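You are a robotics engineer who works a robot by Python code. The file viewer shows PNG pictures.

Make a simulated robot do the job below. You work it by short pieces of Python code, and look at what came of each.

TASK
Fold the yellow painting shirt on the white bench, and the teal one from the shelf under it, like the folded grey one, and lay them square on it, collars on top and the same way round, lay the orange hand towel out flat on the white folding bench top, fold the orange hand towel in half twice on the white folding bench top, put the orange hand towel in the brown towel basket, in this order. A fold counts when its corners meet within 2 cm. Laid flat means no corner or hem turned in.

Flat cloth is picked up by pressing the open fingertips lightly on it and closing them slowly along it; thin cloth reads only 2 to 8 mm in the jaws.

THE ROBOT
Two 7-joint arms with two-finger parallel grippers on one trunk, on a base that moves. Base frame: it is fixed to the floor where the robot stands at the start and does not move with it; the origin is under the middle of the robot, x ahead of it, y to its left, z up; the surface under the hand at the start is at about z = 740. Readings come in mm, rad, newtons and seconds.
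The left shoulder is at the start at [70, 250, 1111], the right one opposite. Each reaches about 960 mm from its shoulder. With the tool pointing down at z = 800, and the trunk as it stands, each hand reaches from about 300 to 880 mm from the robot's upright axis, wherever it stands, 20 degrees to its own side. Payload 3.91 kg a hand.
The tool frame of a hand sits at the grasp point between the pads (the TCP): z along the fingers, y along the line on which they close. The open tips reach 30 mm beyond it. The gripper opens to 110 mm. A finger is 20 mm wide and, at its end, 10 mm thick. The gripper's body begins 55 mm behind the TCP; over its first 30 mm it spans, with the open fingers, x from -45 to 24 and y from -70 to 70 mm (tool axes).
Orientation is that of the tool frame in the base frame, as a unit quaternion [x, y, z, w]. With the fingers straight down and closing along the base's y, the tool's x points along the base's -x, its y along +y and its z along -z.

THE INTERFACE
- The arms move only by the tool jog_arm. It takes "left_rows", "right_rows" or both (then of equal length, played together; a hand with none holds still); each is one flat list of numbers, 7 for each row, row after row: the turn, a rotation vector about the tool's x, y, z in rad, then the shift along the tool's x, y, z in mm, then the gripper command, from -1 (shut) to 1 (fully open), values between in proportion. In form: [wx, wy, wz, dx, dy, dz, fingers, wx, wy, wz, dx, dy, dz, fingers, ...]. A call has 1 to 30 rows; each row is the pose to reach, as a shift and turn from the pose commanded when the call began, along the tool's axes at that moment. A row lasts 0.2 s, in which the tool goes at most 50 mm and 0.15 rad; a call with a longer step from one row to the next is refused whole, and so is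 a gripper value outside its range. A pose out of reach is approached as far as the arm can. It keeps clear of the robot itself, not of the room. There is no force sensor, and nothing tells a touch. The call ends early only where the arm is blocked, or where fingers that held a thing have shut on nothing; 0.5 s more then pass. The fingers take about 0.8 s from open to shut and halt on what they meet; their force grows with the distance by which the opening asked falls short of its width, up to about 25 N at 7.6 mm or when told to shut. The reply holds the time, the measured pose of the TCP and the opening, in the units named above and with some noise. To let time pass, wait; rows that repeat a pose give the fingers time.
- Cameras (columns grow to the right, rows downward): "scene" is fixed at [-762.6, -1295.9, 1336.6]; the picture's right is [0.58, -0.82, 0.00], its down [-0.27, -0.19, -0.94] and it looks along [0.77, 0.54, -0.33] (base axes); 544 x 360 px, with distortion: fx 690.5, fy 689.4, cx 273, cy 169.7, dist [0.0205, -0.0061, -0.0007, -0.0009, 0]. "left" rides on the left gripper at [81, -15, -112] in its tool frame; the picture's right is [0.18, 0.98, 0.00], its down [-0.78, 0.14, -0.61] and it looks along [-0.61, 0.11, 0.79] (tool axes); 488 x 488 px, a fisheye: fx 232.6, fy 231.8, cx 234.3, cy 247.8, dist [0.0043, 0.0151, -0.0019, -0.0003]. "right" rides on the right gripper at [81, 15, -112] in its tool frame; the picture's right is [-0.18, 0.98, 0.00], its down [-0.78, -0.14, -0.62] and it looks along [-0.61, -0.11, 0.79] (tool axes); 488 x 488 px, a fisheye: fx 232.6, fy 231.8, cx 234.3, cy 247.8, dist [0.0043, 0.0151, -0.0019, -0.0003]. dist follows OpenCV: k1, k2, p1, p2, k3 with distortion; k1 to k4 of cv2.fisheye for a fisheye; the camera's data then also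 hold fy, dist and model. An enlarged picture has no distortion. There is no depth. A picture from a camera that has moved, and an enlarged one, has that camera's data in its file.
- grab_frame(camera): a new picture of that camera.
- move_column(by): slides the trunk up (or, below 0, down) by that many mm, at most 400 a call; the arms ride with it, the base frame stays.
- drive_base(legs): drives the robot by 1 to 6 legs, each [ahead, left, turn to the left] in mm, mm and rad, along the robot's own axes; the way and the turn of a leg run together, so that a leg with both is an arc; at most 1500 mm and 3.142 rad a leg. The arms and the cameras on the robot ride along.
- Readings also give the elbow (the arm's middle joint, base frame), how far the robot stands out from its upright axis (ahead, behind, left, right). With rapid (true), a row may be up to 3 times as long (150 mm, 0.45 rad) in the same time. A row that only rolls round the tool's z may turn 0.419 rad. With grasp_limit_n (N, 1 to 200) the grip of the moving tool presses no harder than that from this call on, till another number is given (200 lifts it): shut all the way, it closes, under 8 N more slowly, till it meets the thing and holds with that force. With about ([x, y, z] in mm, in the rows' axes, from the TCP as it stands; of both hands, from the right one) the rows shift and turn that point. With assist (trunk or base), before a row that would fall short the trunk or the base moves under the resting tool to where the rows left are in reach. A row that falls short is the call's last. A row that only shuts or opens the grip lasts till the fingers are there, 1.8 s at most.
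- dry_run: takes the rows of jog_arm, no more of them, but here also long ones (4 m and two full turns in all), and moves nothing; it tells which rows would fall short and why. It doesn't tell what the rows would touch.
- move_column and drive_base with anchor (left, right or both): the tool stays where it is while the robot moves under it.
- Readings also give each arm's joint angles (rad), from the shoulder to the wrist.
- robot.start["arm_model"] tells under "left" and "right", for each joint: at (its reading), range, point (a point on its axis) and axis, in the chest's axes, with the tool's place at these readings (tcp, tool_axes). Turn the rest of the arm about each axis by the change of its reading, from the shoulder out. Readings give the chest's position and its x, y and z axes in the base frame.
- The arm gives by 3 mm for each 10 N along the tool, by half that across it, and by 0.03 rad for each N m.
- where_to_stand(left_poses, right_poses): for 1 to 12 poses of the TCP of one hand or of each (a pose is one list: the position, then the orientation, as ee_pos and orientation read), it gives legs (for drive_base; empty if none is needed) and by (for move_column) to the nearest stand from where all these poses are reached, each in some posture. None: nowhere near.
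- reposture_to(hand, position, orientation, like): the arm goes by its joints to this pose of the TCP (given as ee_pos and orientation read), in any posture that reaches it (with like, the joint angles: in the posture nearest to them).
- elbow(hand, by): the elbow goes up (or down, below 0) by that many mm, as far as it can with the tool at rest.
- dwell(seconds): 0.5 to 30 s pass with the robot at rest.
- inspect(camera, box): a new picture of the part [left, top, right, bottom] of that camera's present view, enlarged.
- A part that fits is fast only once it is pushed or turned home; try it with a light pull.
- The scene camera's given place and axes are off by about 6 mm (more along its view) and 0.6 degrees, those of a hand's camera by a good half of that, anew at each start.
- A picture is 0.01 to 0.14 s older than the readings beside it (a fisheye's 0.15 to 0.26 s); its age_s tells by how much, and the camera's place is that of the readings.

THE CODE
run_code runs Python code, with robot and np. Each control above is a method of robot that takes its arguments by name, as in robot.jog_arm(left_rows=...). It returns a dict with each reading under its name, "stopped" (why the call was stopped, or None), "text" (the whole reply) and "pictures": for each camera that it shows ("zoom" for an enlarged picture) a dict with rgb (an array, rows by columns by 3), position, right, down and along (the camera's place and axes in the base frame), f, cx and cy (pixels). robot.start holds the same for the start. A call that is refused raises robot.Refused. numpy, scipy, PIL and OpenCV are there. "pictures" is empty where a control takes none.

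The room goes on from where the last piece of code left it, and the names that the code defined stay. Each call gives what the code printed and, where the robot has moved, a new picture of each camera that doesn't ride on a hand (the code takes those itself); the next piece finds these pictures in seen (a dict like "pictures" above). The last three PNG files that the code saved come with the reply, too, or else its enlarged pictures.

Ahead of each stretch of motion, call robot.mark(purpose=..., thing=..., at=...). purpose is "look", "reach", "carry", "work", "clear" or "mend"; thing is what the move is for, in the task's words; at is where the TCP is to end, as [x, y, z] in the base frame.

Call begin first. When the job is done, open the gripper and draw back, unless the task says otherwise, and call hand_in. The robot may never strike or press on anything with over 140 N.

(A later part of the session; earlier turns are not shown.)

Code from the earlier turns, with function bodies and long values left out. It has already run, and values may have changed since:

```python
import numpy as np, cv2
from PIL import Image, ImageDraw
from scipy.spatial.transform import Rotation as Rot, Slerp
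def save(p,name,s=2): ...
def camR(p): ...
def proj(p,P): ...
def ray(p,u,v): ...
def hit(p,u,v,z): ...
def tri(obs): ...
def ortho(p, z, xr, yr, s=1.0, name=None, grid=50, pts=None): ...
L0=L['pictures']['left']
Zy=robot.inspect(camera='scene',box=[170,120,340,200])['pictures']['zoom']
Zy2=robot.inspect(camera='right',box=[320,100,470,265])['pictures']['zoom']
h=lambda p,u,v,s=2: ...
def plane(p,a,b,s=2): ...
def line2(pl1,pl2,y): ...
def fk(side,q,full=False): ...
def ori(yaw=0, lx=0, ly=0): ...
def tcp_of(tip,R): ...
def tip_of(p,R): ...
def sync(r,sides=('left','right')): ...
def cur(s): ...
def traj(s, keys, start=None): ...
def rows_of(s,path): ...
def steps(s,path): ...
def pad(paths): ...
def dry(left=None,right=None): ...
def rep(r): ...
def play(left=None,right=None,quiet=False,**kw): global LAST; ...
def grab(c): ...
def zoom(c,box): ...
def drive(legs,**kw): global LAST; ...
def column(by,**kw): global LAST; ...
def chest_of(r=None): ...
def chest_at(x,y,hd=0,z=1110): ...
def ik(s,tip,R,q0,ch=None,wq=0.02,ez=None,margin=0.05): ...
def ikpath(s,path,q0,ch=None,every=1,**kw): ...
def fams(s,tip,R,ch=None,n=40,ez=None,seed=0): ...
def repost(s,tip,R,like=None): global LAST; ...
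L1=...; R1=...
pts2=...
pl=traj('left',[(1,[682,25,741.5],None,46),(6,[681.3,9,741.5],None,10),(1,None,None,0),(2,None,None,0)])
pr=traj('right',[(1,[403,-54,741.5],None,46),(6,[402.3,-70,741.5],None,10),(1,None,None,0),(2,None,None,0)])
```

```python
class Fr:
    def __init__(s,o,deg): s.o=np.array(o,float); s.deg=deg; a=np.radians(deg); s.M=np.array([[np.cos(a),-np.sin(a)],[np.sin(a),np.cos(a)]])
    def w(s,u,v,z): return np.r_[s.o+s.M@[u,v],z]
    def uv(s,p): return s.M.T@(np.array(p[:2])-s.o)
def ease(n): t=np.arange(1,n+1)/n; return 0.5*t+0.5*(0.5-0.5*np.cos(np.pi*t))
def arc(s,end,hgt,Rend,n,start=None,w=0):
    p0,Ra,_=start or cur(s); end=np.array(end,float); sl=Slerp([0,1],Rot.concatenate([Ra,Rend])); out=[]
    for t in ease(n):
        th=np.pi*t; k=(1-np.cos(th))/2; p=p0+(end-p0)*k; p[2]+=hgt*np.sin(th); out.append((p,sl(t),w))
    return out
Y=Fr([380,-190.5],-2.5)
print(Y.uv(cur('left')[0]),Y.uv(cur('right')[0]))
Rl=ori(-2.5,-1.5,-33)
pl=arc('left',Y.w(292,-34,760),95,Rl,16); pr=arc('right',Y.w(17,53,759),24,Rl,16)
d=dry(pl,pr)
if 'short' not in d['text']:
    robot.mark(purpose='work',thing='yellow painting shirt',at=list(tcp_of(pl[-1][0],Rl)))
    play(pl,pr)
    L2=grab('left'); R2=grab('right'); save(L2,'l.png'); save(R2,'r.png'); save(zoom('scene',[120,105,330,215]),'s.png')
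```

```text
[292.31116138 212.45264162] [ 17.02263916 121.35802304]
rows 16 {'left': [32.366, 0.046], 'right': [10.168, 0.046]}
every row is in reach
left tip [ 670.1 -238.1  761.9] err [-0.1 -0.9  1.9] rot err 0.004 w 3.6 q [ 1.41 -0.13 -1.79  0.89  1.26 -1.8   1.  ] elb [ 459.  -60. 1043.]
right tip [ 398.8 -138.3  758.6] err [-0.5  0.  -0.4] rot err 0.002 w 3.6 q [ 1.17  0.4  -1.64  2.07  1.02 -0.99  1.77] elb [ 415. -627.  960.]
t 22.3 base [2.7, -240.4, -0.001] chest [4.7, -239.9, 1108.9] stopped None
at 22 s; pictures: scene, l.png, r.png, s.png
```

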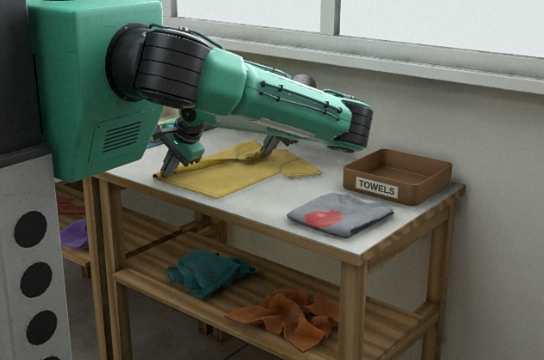

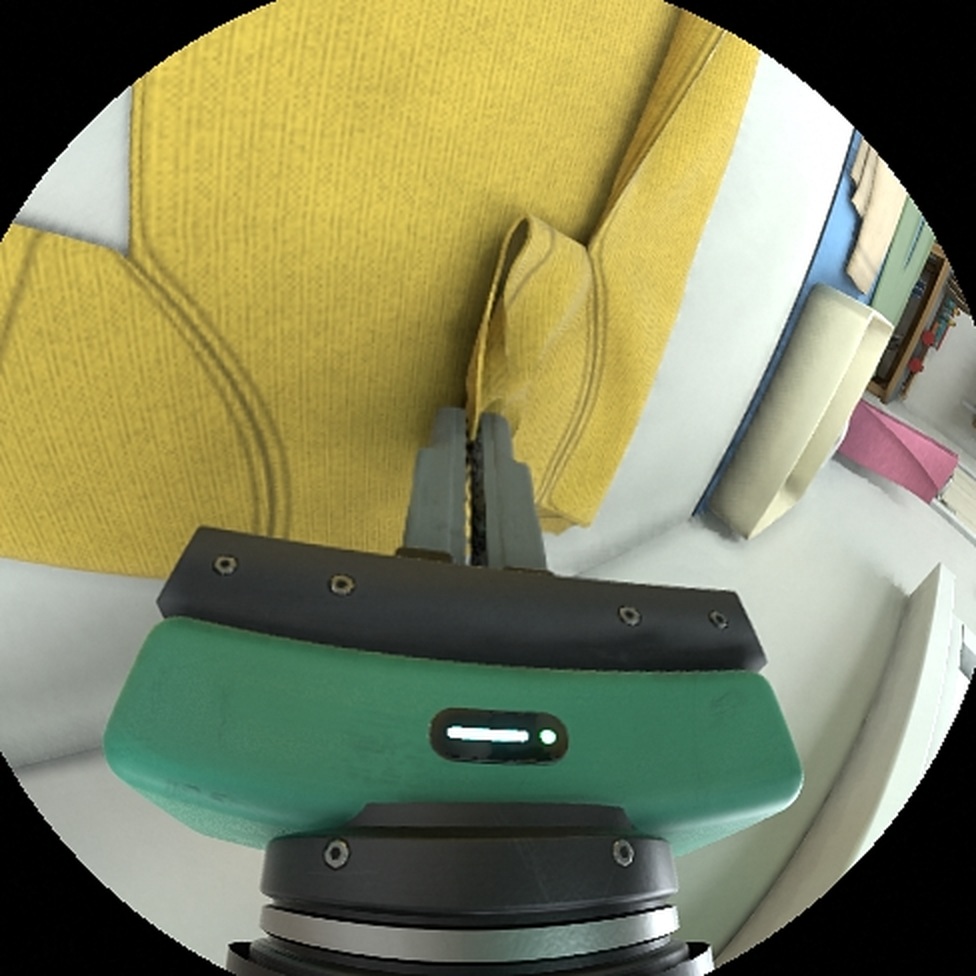

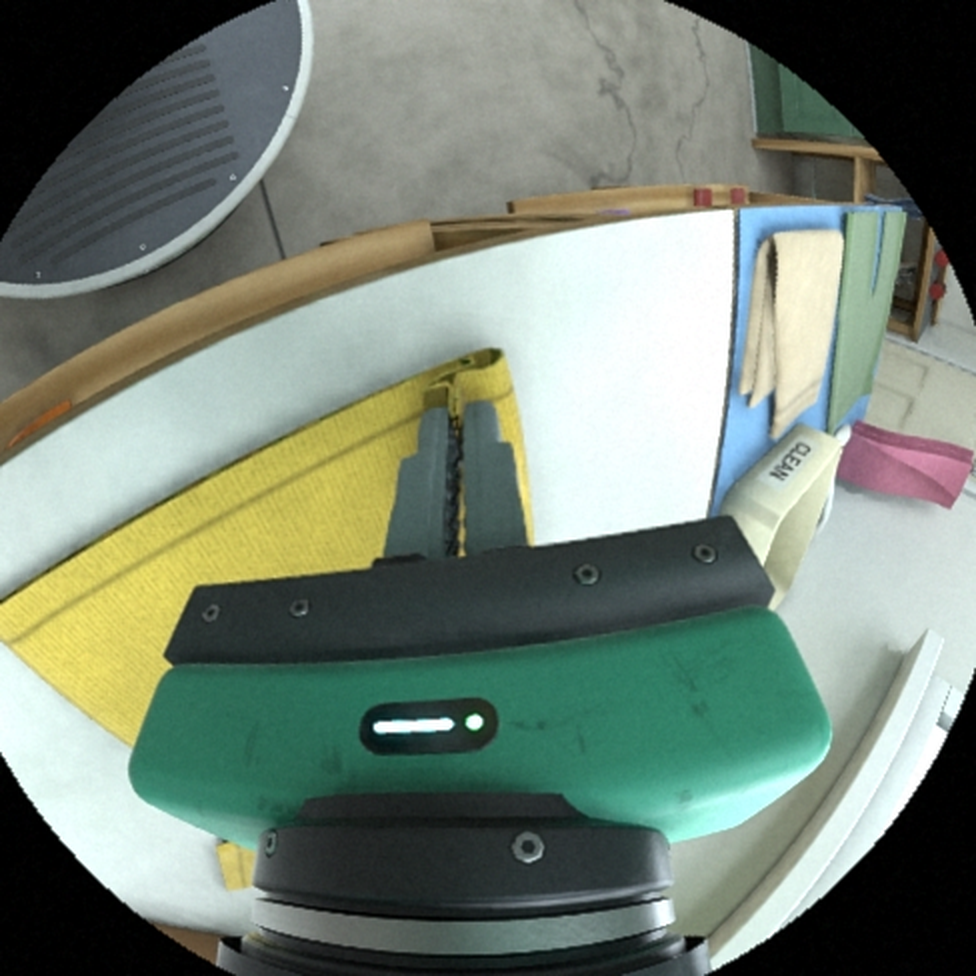

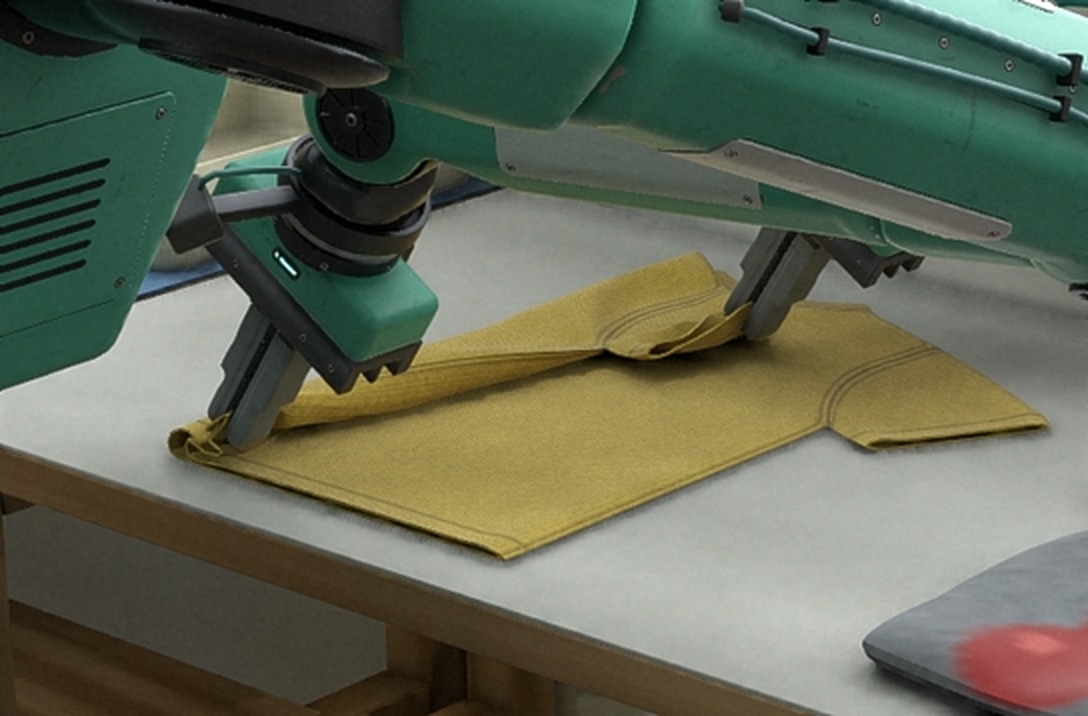

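```python
def orthoF(p,F,z,ur,vr,s,name,grid=20):
    us=np.arange(ur[1],ur[0],-1/s); vs=np.arange(vr[1],vr[0],-1/s); U,V=np.meshgrid(us,vs,indexing='ij')
    XY=np.stack([U,V],-1)@F.M.T+F.o
    uv=proj(p,np.concatenate([XY,np.full(U.shape+(1,),z)],-1)).astype(np.float32)
    im=cv2.remap(p['rgb'],uv[...,0],uv[...,1],cv2.INTER_CUBIC); I=Image.fromarray(im); D=ImageDraw.Draw(I,'RGBA')
    for x in np.arange(np.ceil(ur[0]/grid)*grid,ur[1],grid):
        r=(ur[1]-x)*s; D.line([(0,r),(im.shape[1],r)],fill=(0,0,255,50)); D.text((2,r-11),str(int(x)),fill=(255,0,0,255))
    for y in np.arange(np.ceil(vr[0]/grid)*grid,vr[1],grid):
        c=(vr[1]-y)*s; D.line([(c,0),(c,im.shape[0])],fill=(0,0,255,120 if y==0 else 50)); D.text((c+2,2),str(int(y)),fill=(255,0,0,255))
    if name: I.save(name)
    return I
def side(ims,name):
    W=sum(i.size[0] for i in ims); H=max(i.size[1] for i in ims); O=Image.new('RGB',(W,H)); x=0
    for i in ims: O.paste(i,(x,0)); x+=i.size[0]
    O.save(name)
side([orthoF(p,Y,747,(-30,420),(-180,140),2,None) for p in (L2,R2)],'o.png')
```

```text
at 22 s; pictures: o.png
```

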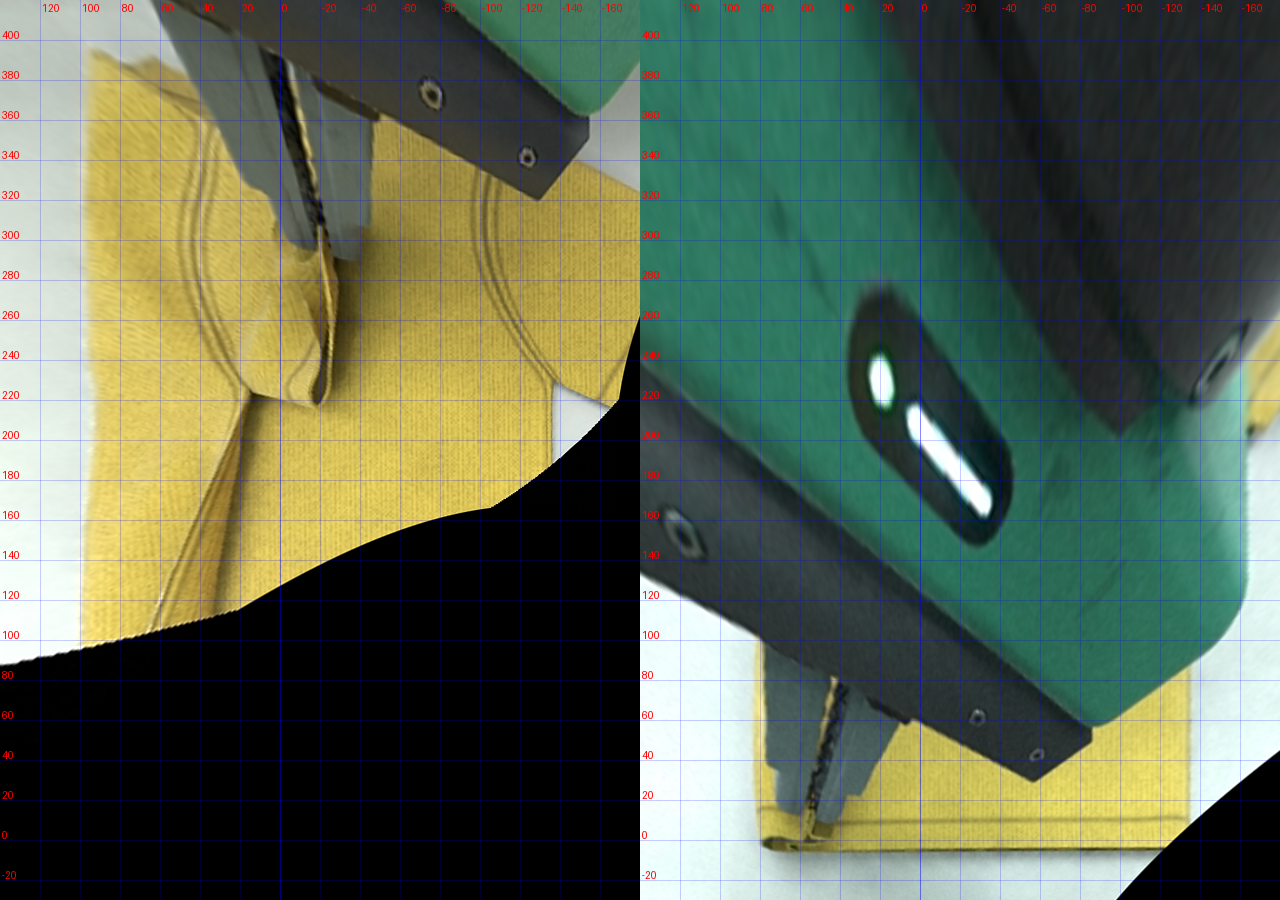

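```python
Zy3=zoom('scene',[170,120,340,200]); 
side([orthoF(p,Y,742,(-30,420),(-270,140),1.6,None) for p in (Zy,Zy3)],'o.png')
```

```text
at 22 s; pictures: o.png
```

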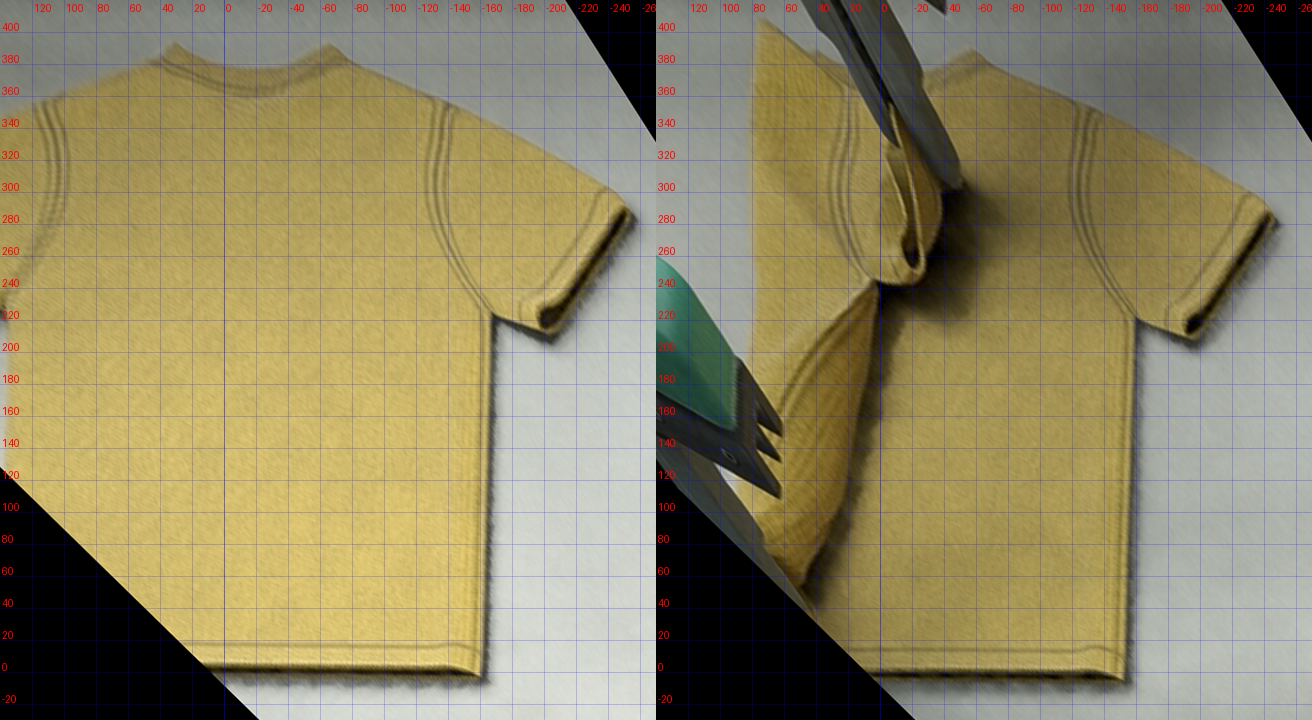

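```python
robot.mark(purpose='clear',thing='yellow painting shirt',at=[560,-190,930])
pl=traj('left',[(1,None,None,0),(2,Y.w(292,-34,761),None,22),(3,Y.w(292,-68,764),None,24),(3,Y.w(280,-85,815),ori(-2.5,0,-22),30),(6,[560,-190,900],ori(-2.5),44)])
pr=traj('right',[(1,Y.w(17,60,759),None,0),(2,Y.w(17,60,760),None,22),(3,Y.w(17,24,762),None,24),(3,Y.w(15,-10,810),ori(-2.5,0,-22),30),(6,[450,-420,890],ori(-2.5),44)])
d=dry(pl,pr)
if 'short' not in d['text']:
    play(pl,pr)
    L3=grab('left'); R3=grab('right'); save(zoom('scene',[120,105,330,215]),'s.png')
    side([orthoF(p,Y,741,(-30,420),(-270,140),1.6,None) for p in (L3,R3)],'o.png')
```

```text
rows 15 {'left': [38.589, 0.065], 'right': [53.357, 0.065]}
every row is in reach
Traceback (most recent call last):
  File "code19", line 7, in <module>
    play(pl,pr)
    ~~~~^^^^^^^
AssertionError: ('right', (np.float64(53.35658470274793), 0.06458046896861244))
at 22 s; pictures: scene
```

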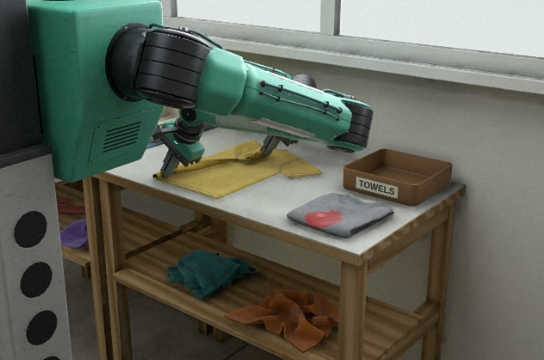

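```python
def go(left=None,right=None,**kw):
    d=dry(left,right)
    if d is None or 'every row is in reach' not in d['text']: print('NOT RUN'); return None
    return play(left,right,**kw)
pl=traj('left',[(1,None,None,0),(2,Y.w(292,-34,761),None,22),(3,Y.w(292,-68,764),None,24),(3,Y.w(280,-85,815),ori(-2.5,0,-22),30),(7,[560,-190,900],ori(-2.5),44)])
pr=traj('right',[(1,Y.w(17,60,759),None,0),(2,Y.w(17,60,760),None,22),(3,Y.w(17,24,762),None,24),(3,Y.w(15,-10,810),ori(-2.5,0,-22),30),(7,[450,-420,890],ori(-2.5),44)])
if go(pl,pr):
    L3=grab('left'); R3=grab('right'); save(zoom('scene',[120,105,330,215]),'s.png')
    side([orthoF(p,Y,741,(-30,420),(-270,140),1.6,None) for p in (L3,R3)],'o.png')
```

```text
rows 16 {'left': [32.885, 0.065], 'right': [45.03, 0.065]}
every row is in reach
left tip [ 559.5 -188.8  900.2] err [-0.5  1.2  0.2] rot err 0.007 w 43.5 q [ 1.48  0.43 -1.42  1.75  1.5  -1.7   1.26] elb [ 440.  160. 1077.]
right tip [ 450.1 -419.9  890. ] err [0.1 0.1 0. ] rot err 0.002 w 43.5 q [ 1.6   0.85 -1.6   2.21  1.58 -1.55  1.4 ] elb [ 348. -777. 1117.]
t 27.0 base [2.7, -240.4, -0.001] chest [4.4, -239.8, 1108.6] stopped None
at 27 s; pictures: scene, s.png, o.png
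```

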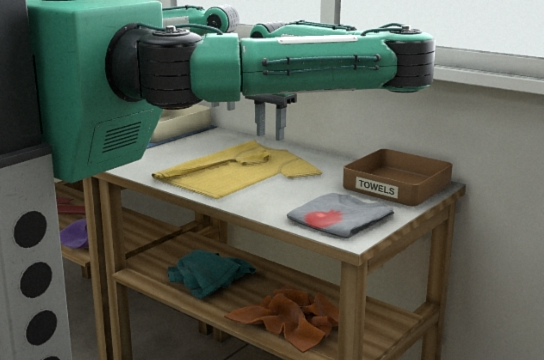

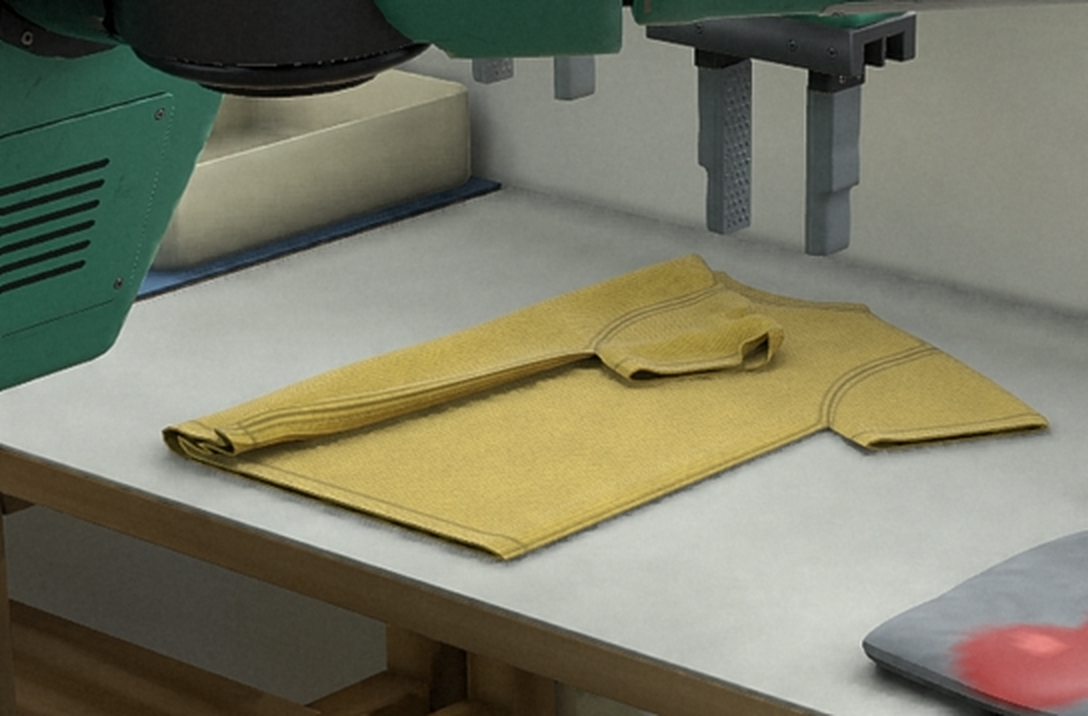

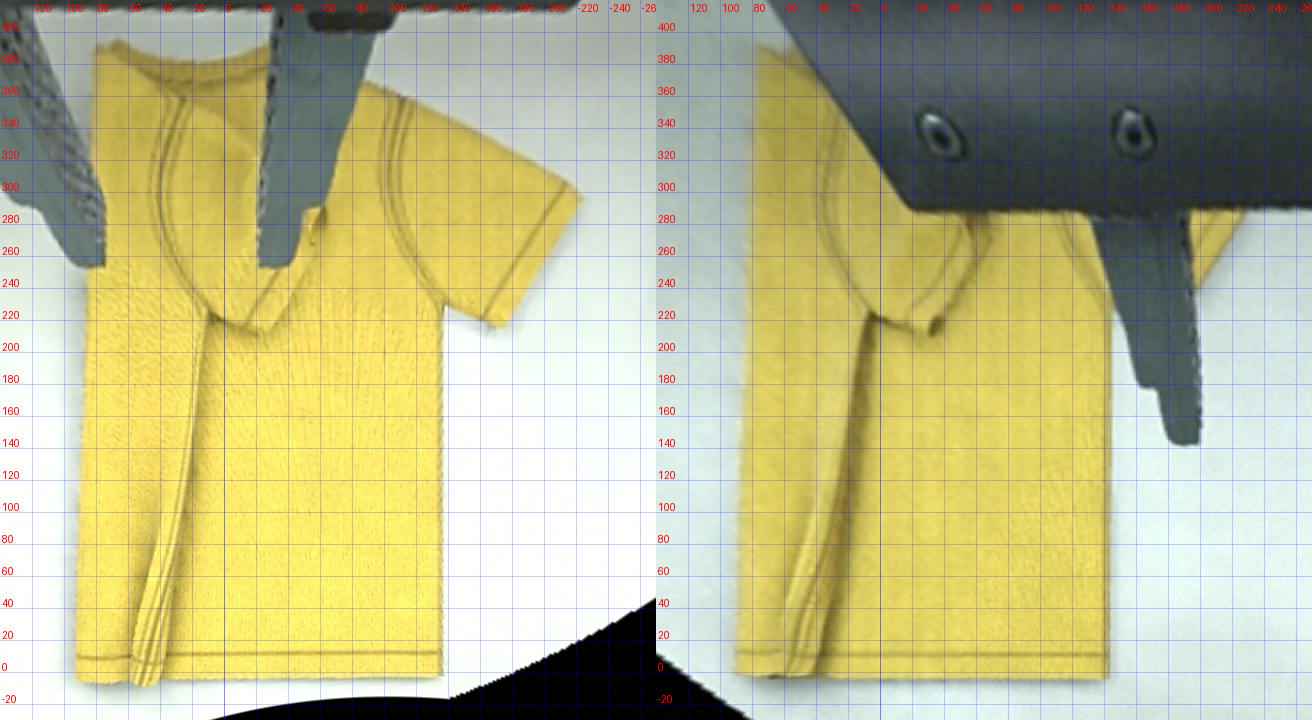

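```python
def zoomat(c,P,half,ref=None):
    p=ref or grab(c); u,v=proj(p,P); H,W=p['rgb'].shape[:2]; hy=half*(H/W)
    return zoom(c,[max(0,u-half),max(0,v-hy),min(W,u+half),min(H,v+hy)])
save(zoomat('scene',Y.w(20,55,750),35),'a.png'); save(zoomat('right',Y.w(40,55,750),40),'b.png'); save(zoomat('scene',Y.w(280,-30,750),45),'c.png')
```

```text
at 27 s; pictures: a.png, b.png, c.png
```

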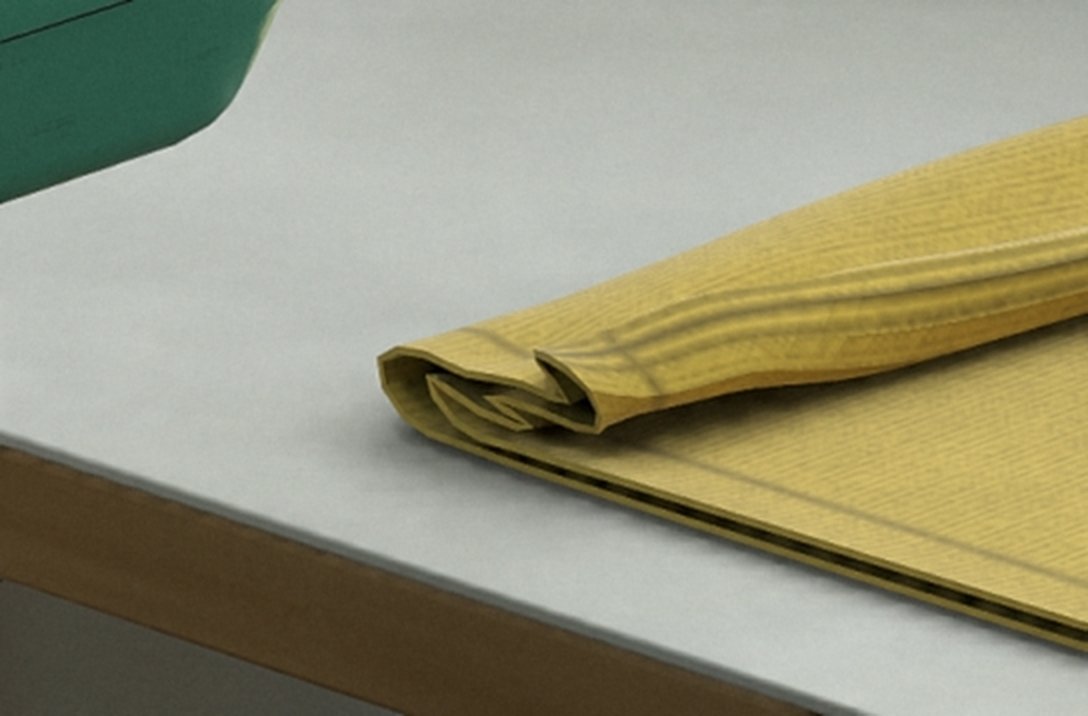

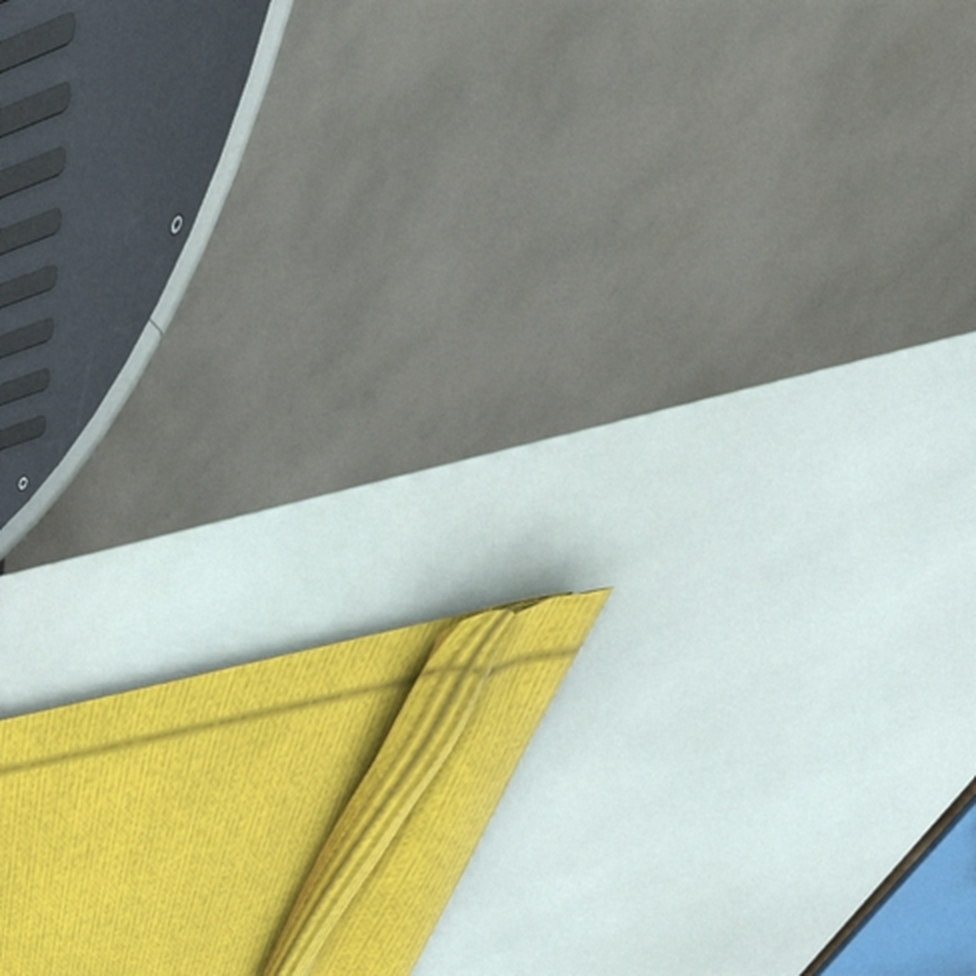

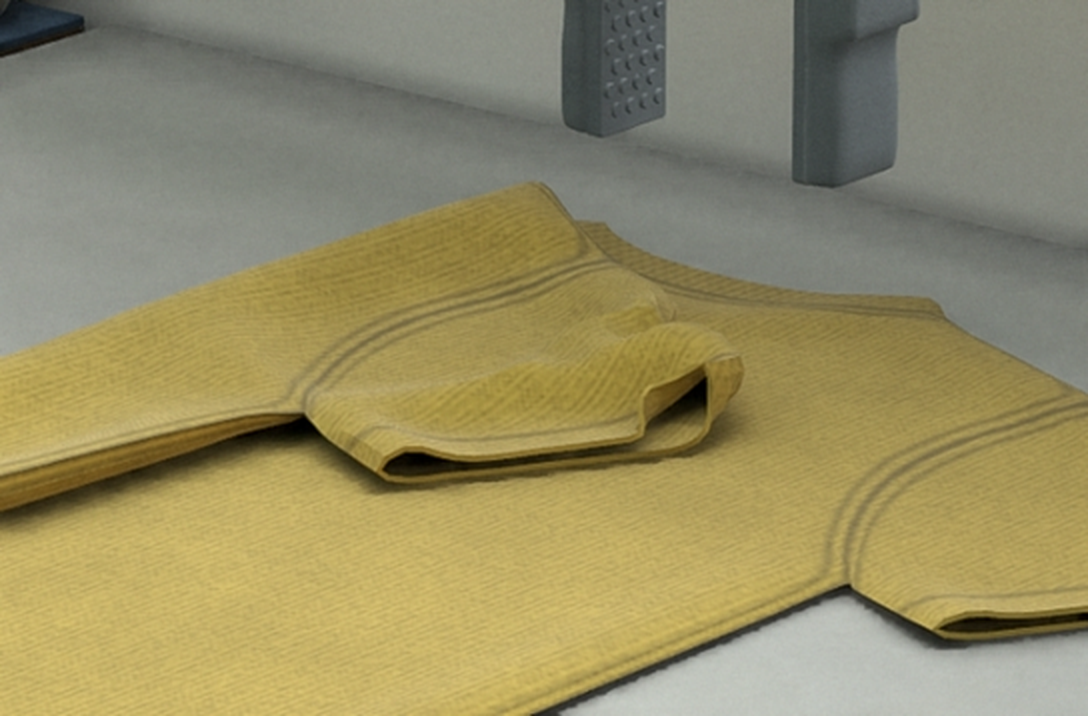

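```python
robot.mark(purpose='work',thing='yellow painting shirt',at=list(Y.w(16,-125,805)))
R_=ori(-2.5)
pl=traj('left',[(7,Y.w(18,46,785),R_,44),(2,Y.w(16,45,758),None,None),(2,Y.w(16,20,753),None,None),(3,Y.w(16,-18,751),None,None),(3,Y.w(16,-70,780),None,None),(3,Y.w(15,-126,778),None,40)])
pr=traj('right',[(12,Y.w(290,-215,780),R_,44)])
if go(pl,pr):
    L4=grab('left'); R4=grab('right'); save(zoom('scene',[120,105,330,215]),'s.png')
    side([orthoF(L4,Y,741,(-30,150),(-200,120),2,None),orthoF(R4,Y,741,(160,420),(-270,60),2,None)],'o.png')
```

```text
rows 20 {'left': [40.739, 0.0], 'right': [29.398, 0.0]}
every row is in reach
left tip [ 389.1 -316.1  777.9] err [-0.4  0.9 -0.1] rot err 0.003 w 40.5 q [ 1.23  0.15 -1.56  1.95  1.24 -1.66  1.74] elb [446.  49. 975.]
right tip [ 660.5 -417.9  780. ] err [0.2 0.1 0. ] rot err 0.004 w 43.5 q [ 1.45  0.58 -1.66  1.46  1.49 -1.4   0.94] elb [ 413. -691. 1065.]
t 32.0 base [2.7, -240.4, -0.001] chest [4.7, -240.4, 1107.9] stopped None
at 32 s; pictures: scene, s.png, o.png
```

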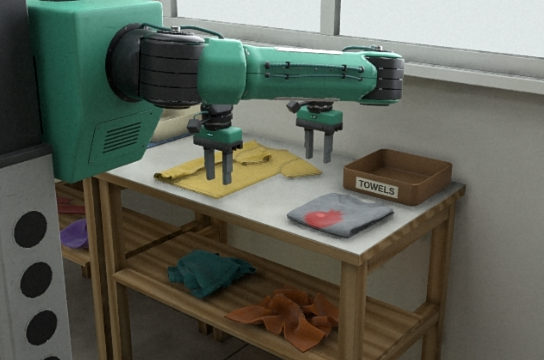

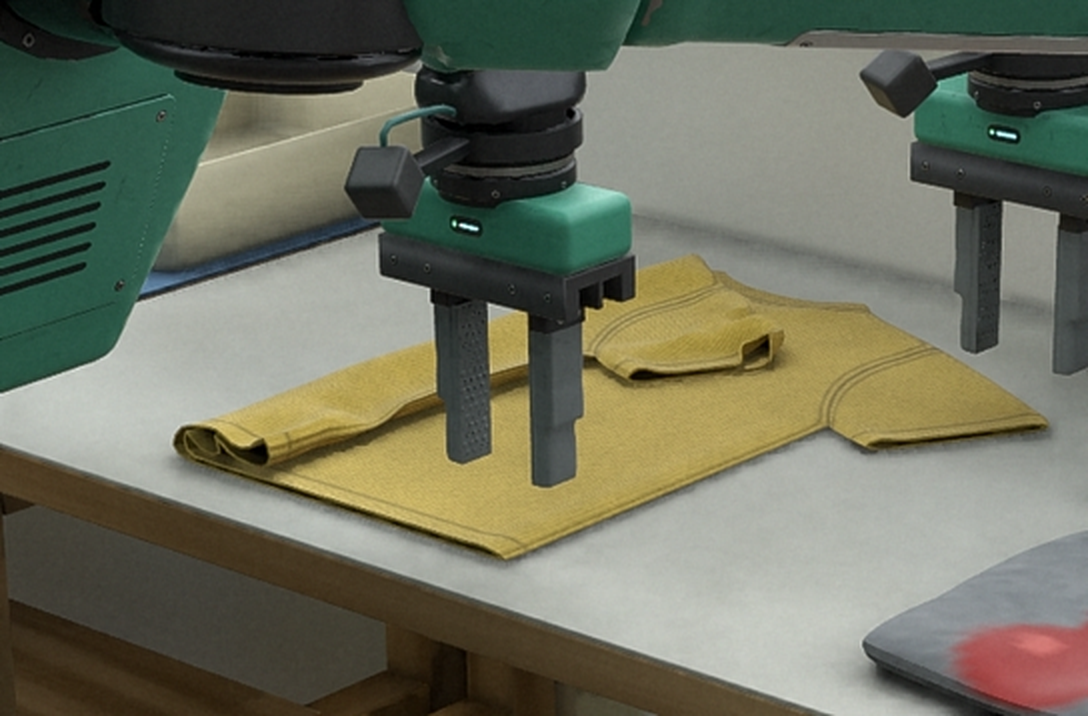

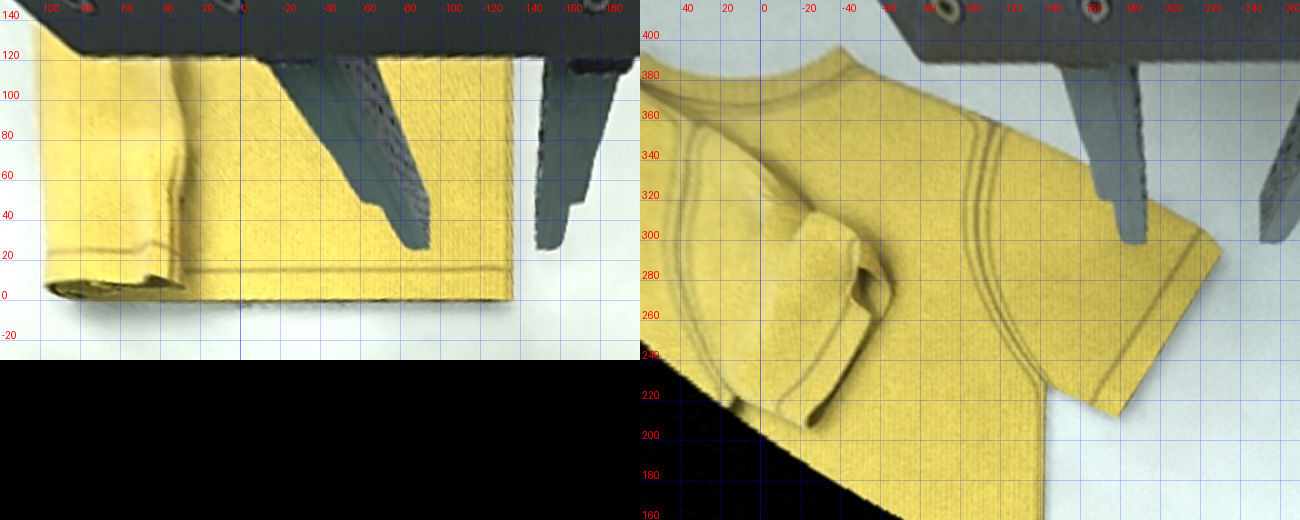

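```python
ZT=741.5
def pinch(s,tip,R,w,dirv,shift=None,z=None,n0=5,nc=6):
    # go down at tip (astride an edge), close slowly, moving along dirv (toward the cloth) so that the inner finger stays
    z=ZT if z is None else z; tip=np.array(tip,float); d=np.r_[dirv[:2],0]/np.linalg.norm(dirv[:2]); shift=(w-6)/2 if shift is None else shift
    a=np.r_[tip[:2],z]
    return traj(s,[(n0-2,a+[0,0,10],R,w),(2,a,None,w),(nc,a+d*shift,None,9),(1,None,None,0),(1,None,None,0)])
vdir=np.r_[Y.M[:,1],0]
robot.mark(purpose='work',thing='yellow painting shirt',at=list(Y.w(16,-110,772)))
pl=pinch('left',Y.w(16,-125,0),R_,38,vdir); pr=pinch('right',Y.w(288,-216,0),R_,42,vdir)
if go(pl,pr):
    save(zoom('left',[140,130,340,300]),'l.png',1.4); save(zoom('right',[140,130,340,300]),'r.png',1.4); save(zoom('scene',[120,105,330,215]),'s.png')
```

```text
rows 13 {'left': [11.386, 0.0], 'right': [12.343, 0.0]}
every row is in reach
left tip [ 390.9 -298.5  742.9] err [-0.4  1.6  1.4] rot err 0.004 w 4.5 q [ 1.19  0.2  -1.62  1.95  1.18 -1.6   1.72] elb [438.  68. 962.]
right tip [ 659.7 -400.3  745.4] err [0.7 0.6 3.9] rot err 0.006 w 2.7 q [ 1.4   0.53 -1.67  1.42  1.45 -1.36  0.95] elb [ 419. -675. 1045.]
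t 35.6 base [2.7, -240.3, -0.001] chest [3.6, -240.1, 1108.5] stopped None
at 36 s; pictures: scene, l.png, r.png, s.png
```

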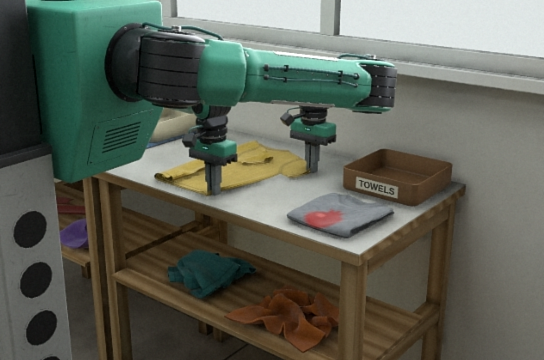

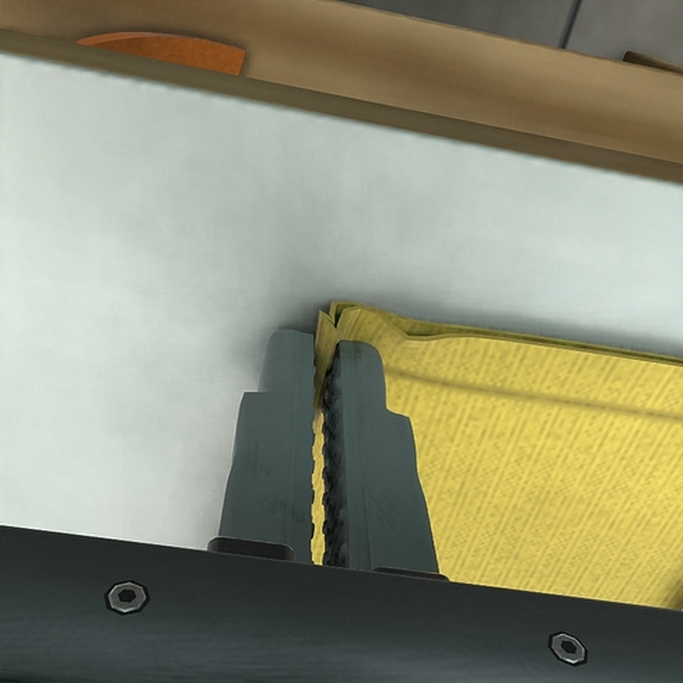

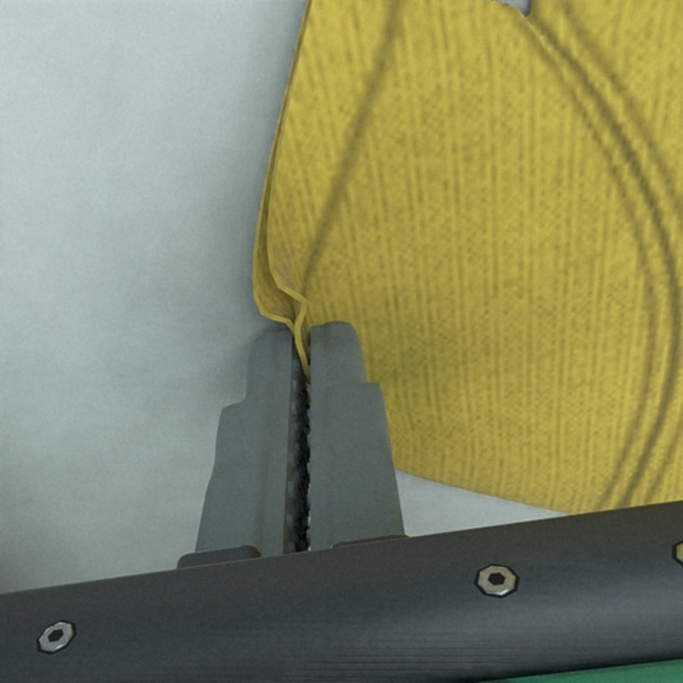

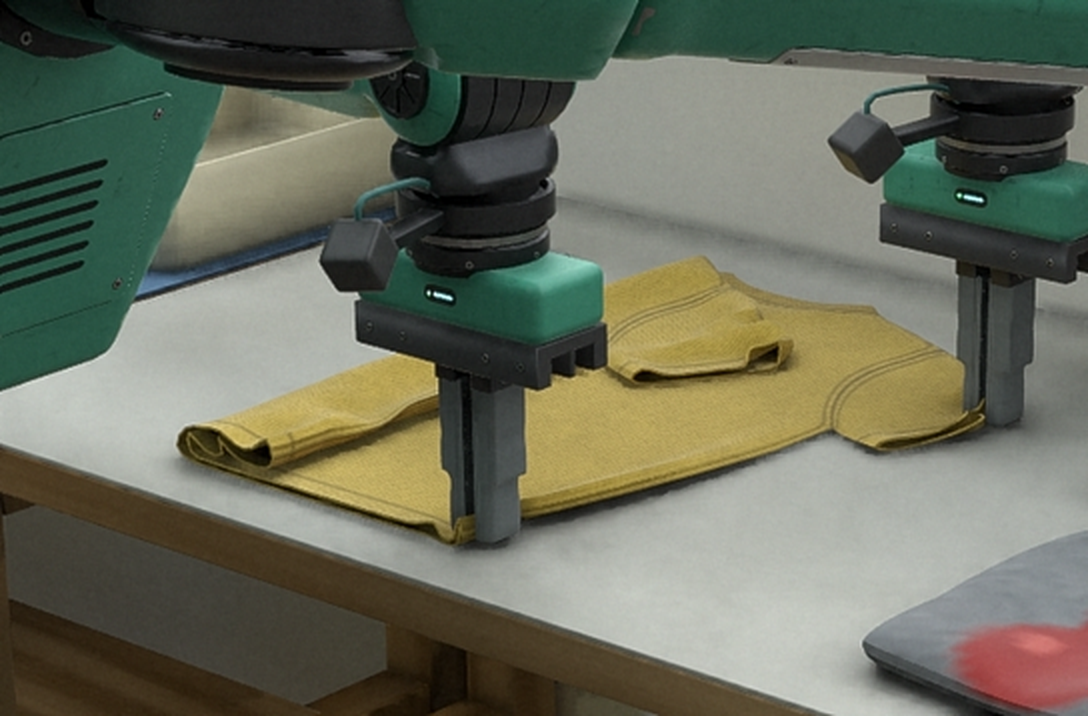

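```python
print(Y.uv(cur('left')[0]),Y.uv(cur('right')[0]))
pl=arc('left',Y.w(16,-50,755),22,ori(-2.5,0.5,14),15); pr=arc('right',Y.w(288,26,766),88,ori(-2.5,1,28),15)
robot.mark(purpose='work',thing='yellow painting shirt',at=list(tcp_of(*pr[-1][:2])))
if go(pl,pr):
    L5=grab('left'); R5=grab('right'); save(zoom('scene',[120,105,330,215]),'s.png')
    side([orthoF(p,Y,745,(-30,420),(-140,140),2,None) for p in (L5,R5)],'o.png')
```

```text
[  16. -109.] [ 288. -198.]
rows 15 {'left': [8.748, 0.021], 'right': [31.388, 0.042]}
every row is in reach
left tip [ 393.3 -240.3  755.6] err [-0.5  0.9  0.6] rot err 0.001 w 4.2 q [ 1.13  0.49 -1.54  2.15  1.14 -1.39  1.6 ] elb [398. 182. 956.]
right tip [ 669.7 -177.6  766.2] err [ 0.9 -0.5  0.2] rot err 0.005 w 2.7 q [ 1.44 -0.29 -1.85  0.65  1.41 -1.73  1.01] elb [ 443. -356. 1052.]
t 39.8 base [2.7, -240.4, -0.001] chest [4.7, -238.2, 1108.8] stopped None
at 40 s; pictures: scene, s.png, o.png
```

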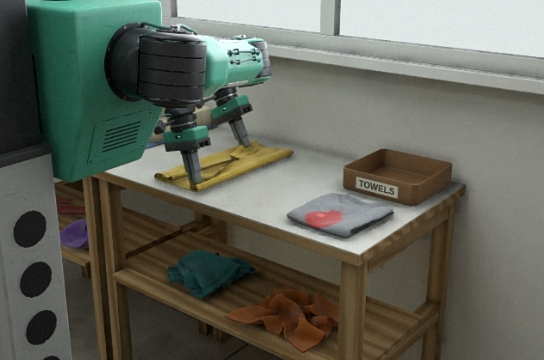

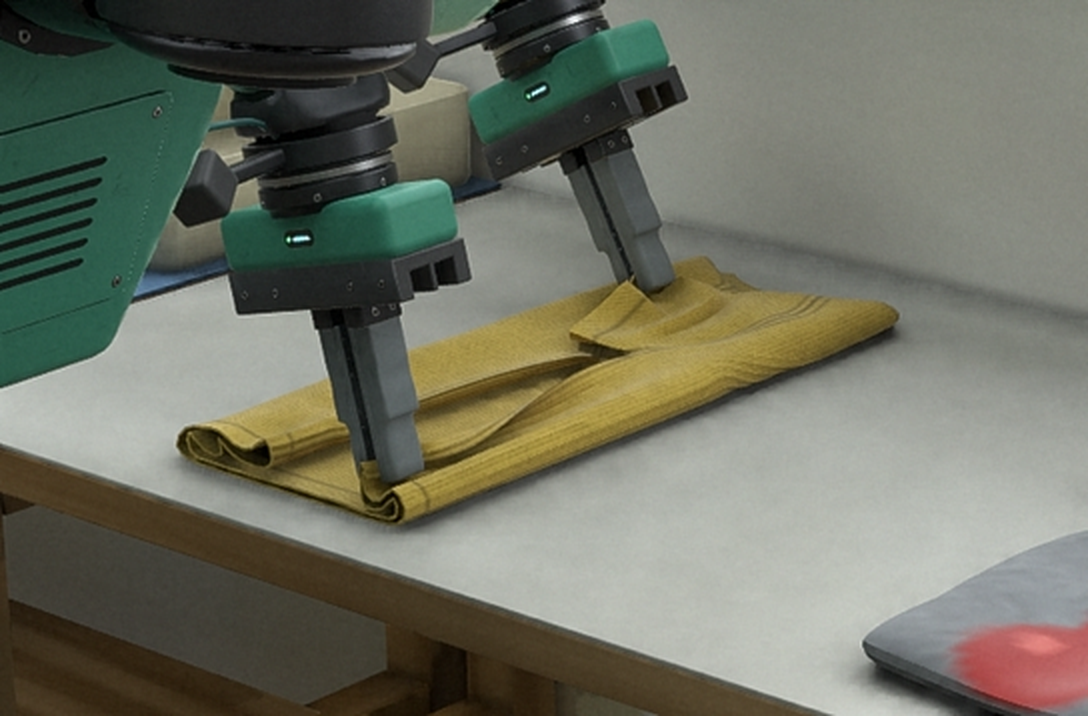

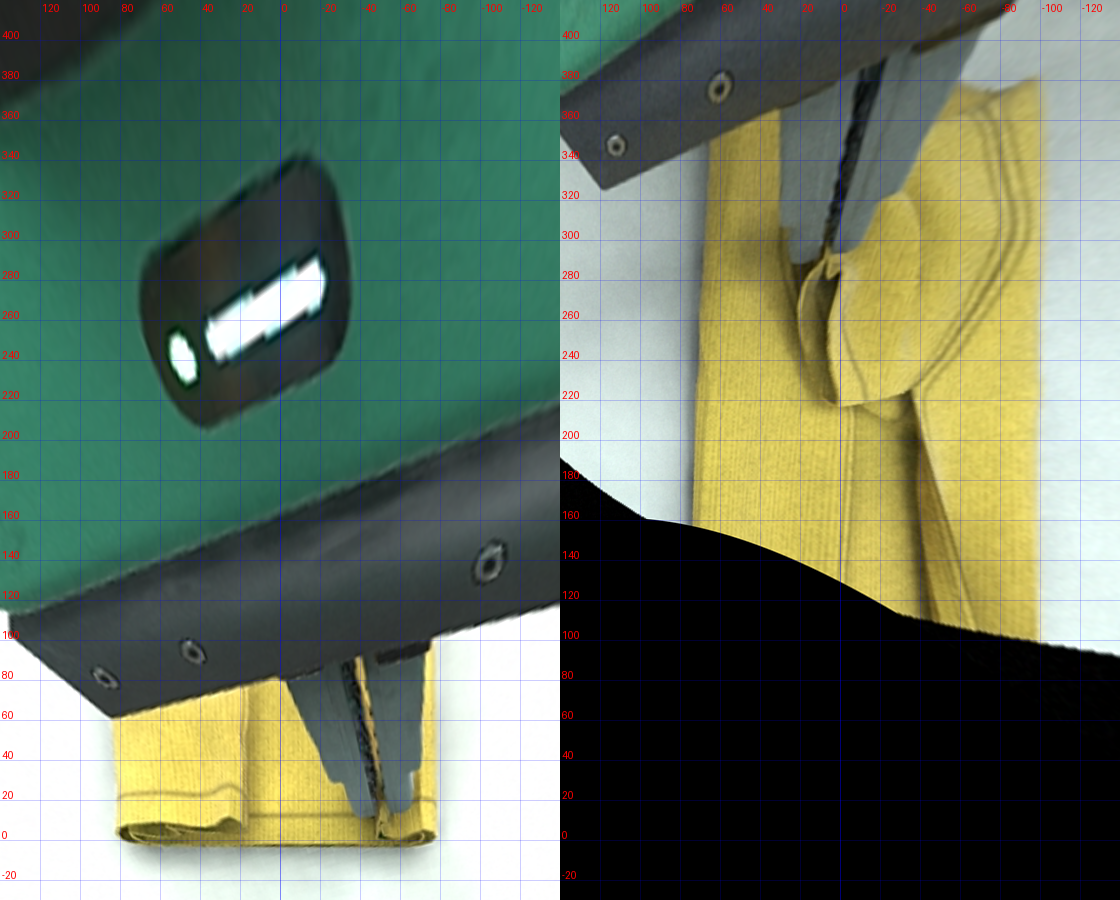

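```python
robot.mark(purpose='clear',thing='yellow painting shirt',at=list(Y.w(40,100,890)))
pl=traj('left',[(2,Y.w(16,-51,755),ori(-2.5,0,5),20),(2,Y.w(16,-32,752),ori(-2.5,0,0),20),(2,Y.w(16,-8,752),None,20),(3,Y.w(16,10,800),None,30),(6,Y.w(40,110,860),ori(-2.5),40)])
pr=traj('right',[(2,Y.w(288,25,765),ori(-2.5,0,16),22),(2,Y.w(288,45,762),ori(-2.5,0,8),22),(2,Y.w(288,68,762),ori(-2.5,0,4),22),(3,Y.w(280,60,825),ori(-2.5),30),(6,Y.w(210,-90,890),ori(-2.5),40)])
if go(pl,pr):
    L6=grab('left'); R6=grab('right'); save(zoom('scene',[140,115,310,205]),'s.png')
    side([orthoF(p,Y,748,(-50,420),(-140,140),2,None) for p in (L6,R6)],'o.png')
```

```text
rows 15 {'left': [26.818, 0.079], 'right': [41.352, 0.105]}
every row is in reach
left tip [424.9 -81.8 860. ] err [0.2 0.6 0. ] rot err 0.007 w 40.2 q [ 1.36  0.8  -1.43  2.27  1.45 -1.65  1.42] elb [ 358.  283. 1052.]
right tip [ 586.2 -290.3  890.4] err [ 0.3 -0.7  0.4] rot err 0.004 w 39.9 q [ 1.58  0.42 -1.57  1.66  1.57 -1.57  1.28] elb [ 443. -635. 1112.]
t 43.2 base [2.7, -240.3, -0.001] chest [4.6, -238.6, 1109.3] stopped None
at 43 s; pictures: scene, s.png, o.png
```

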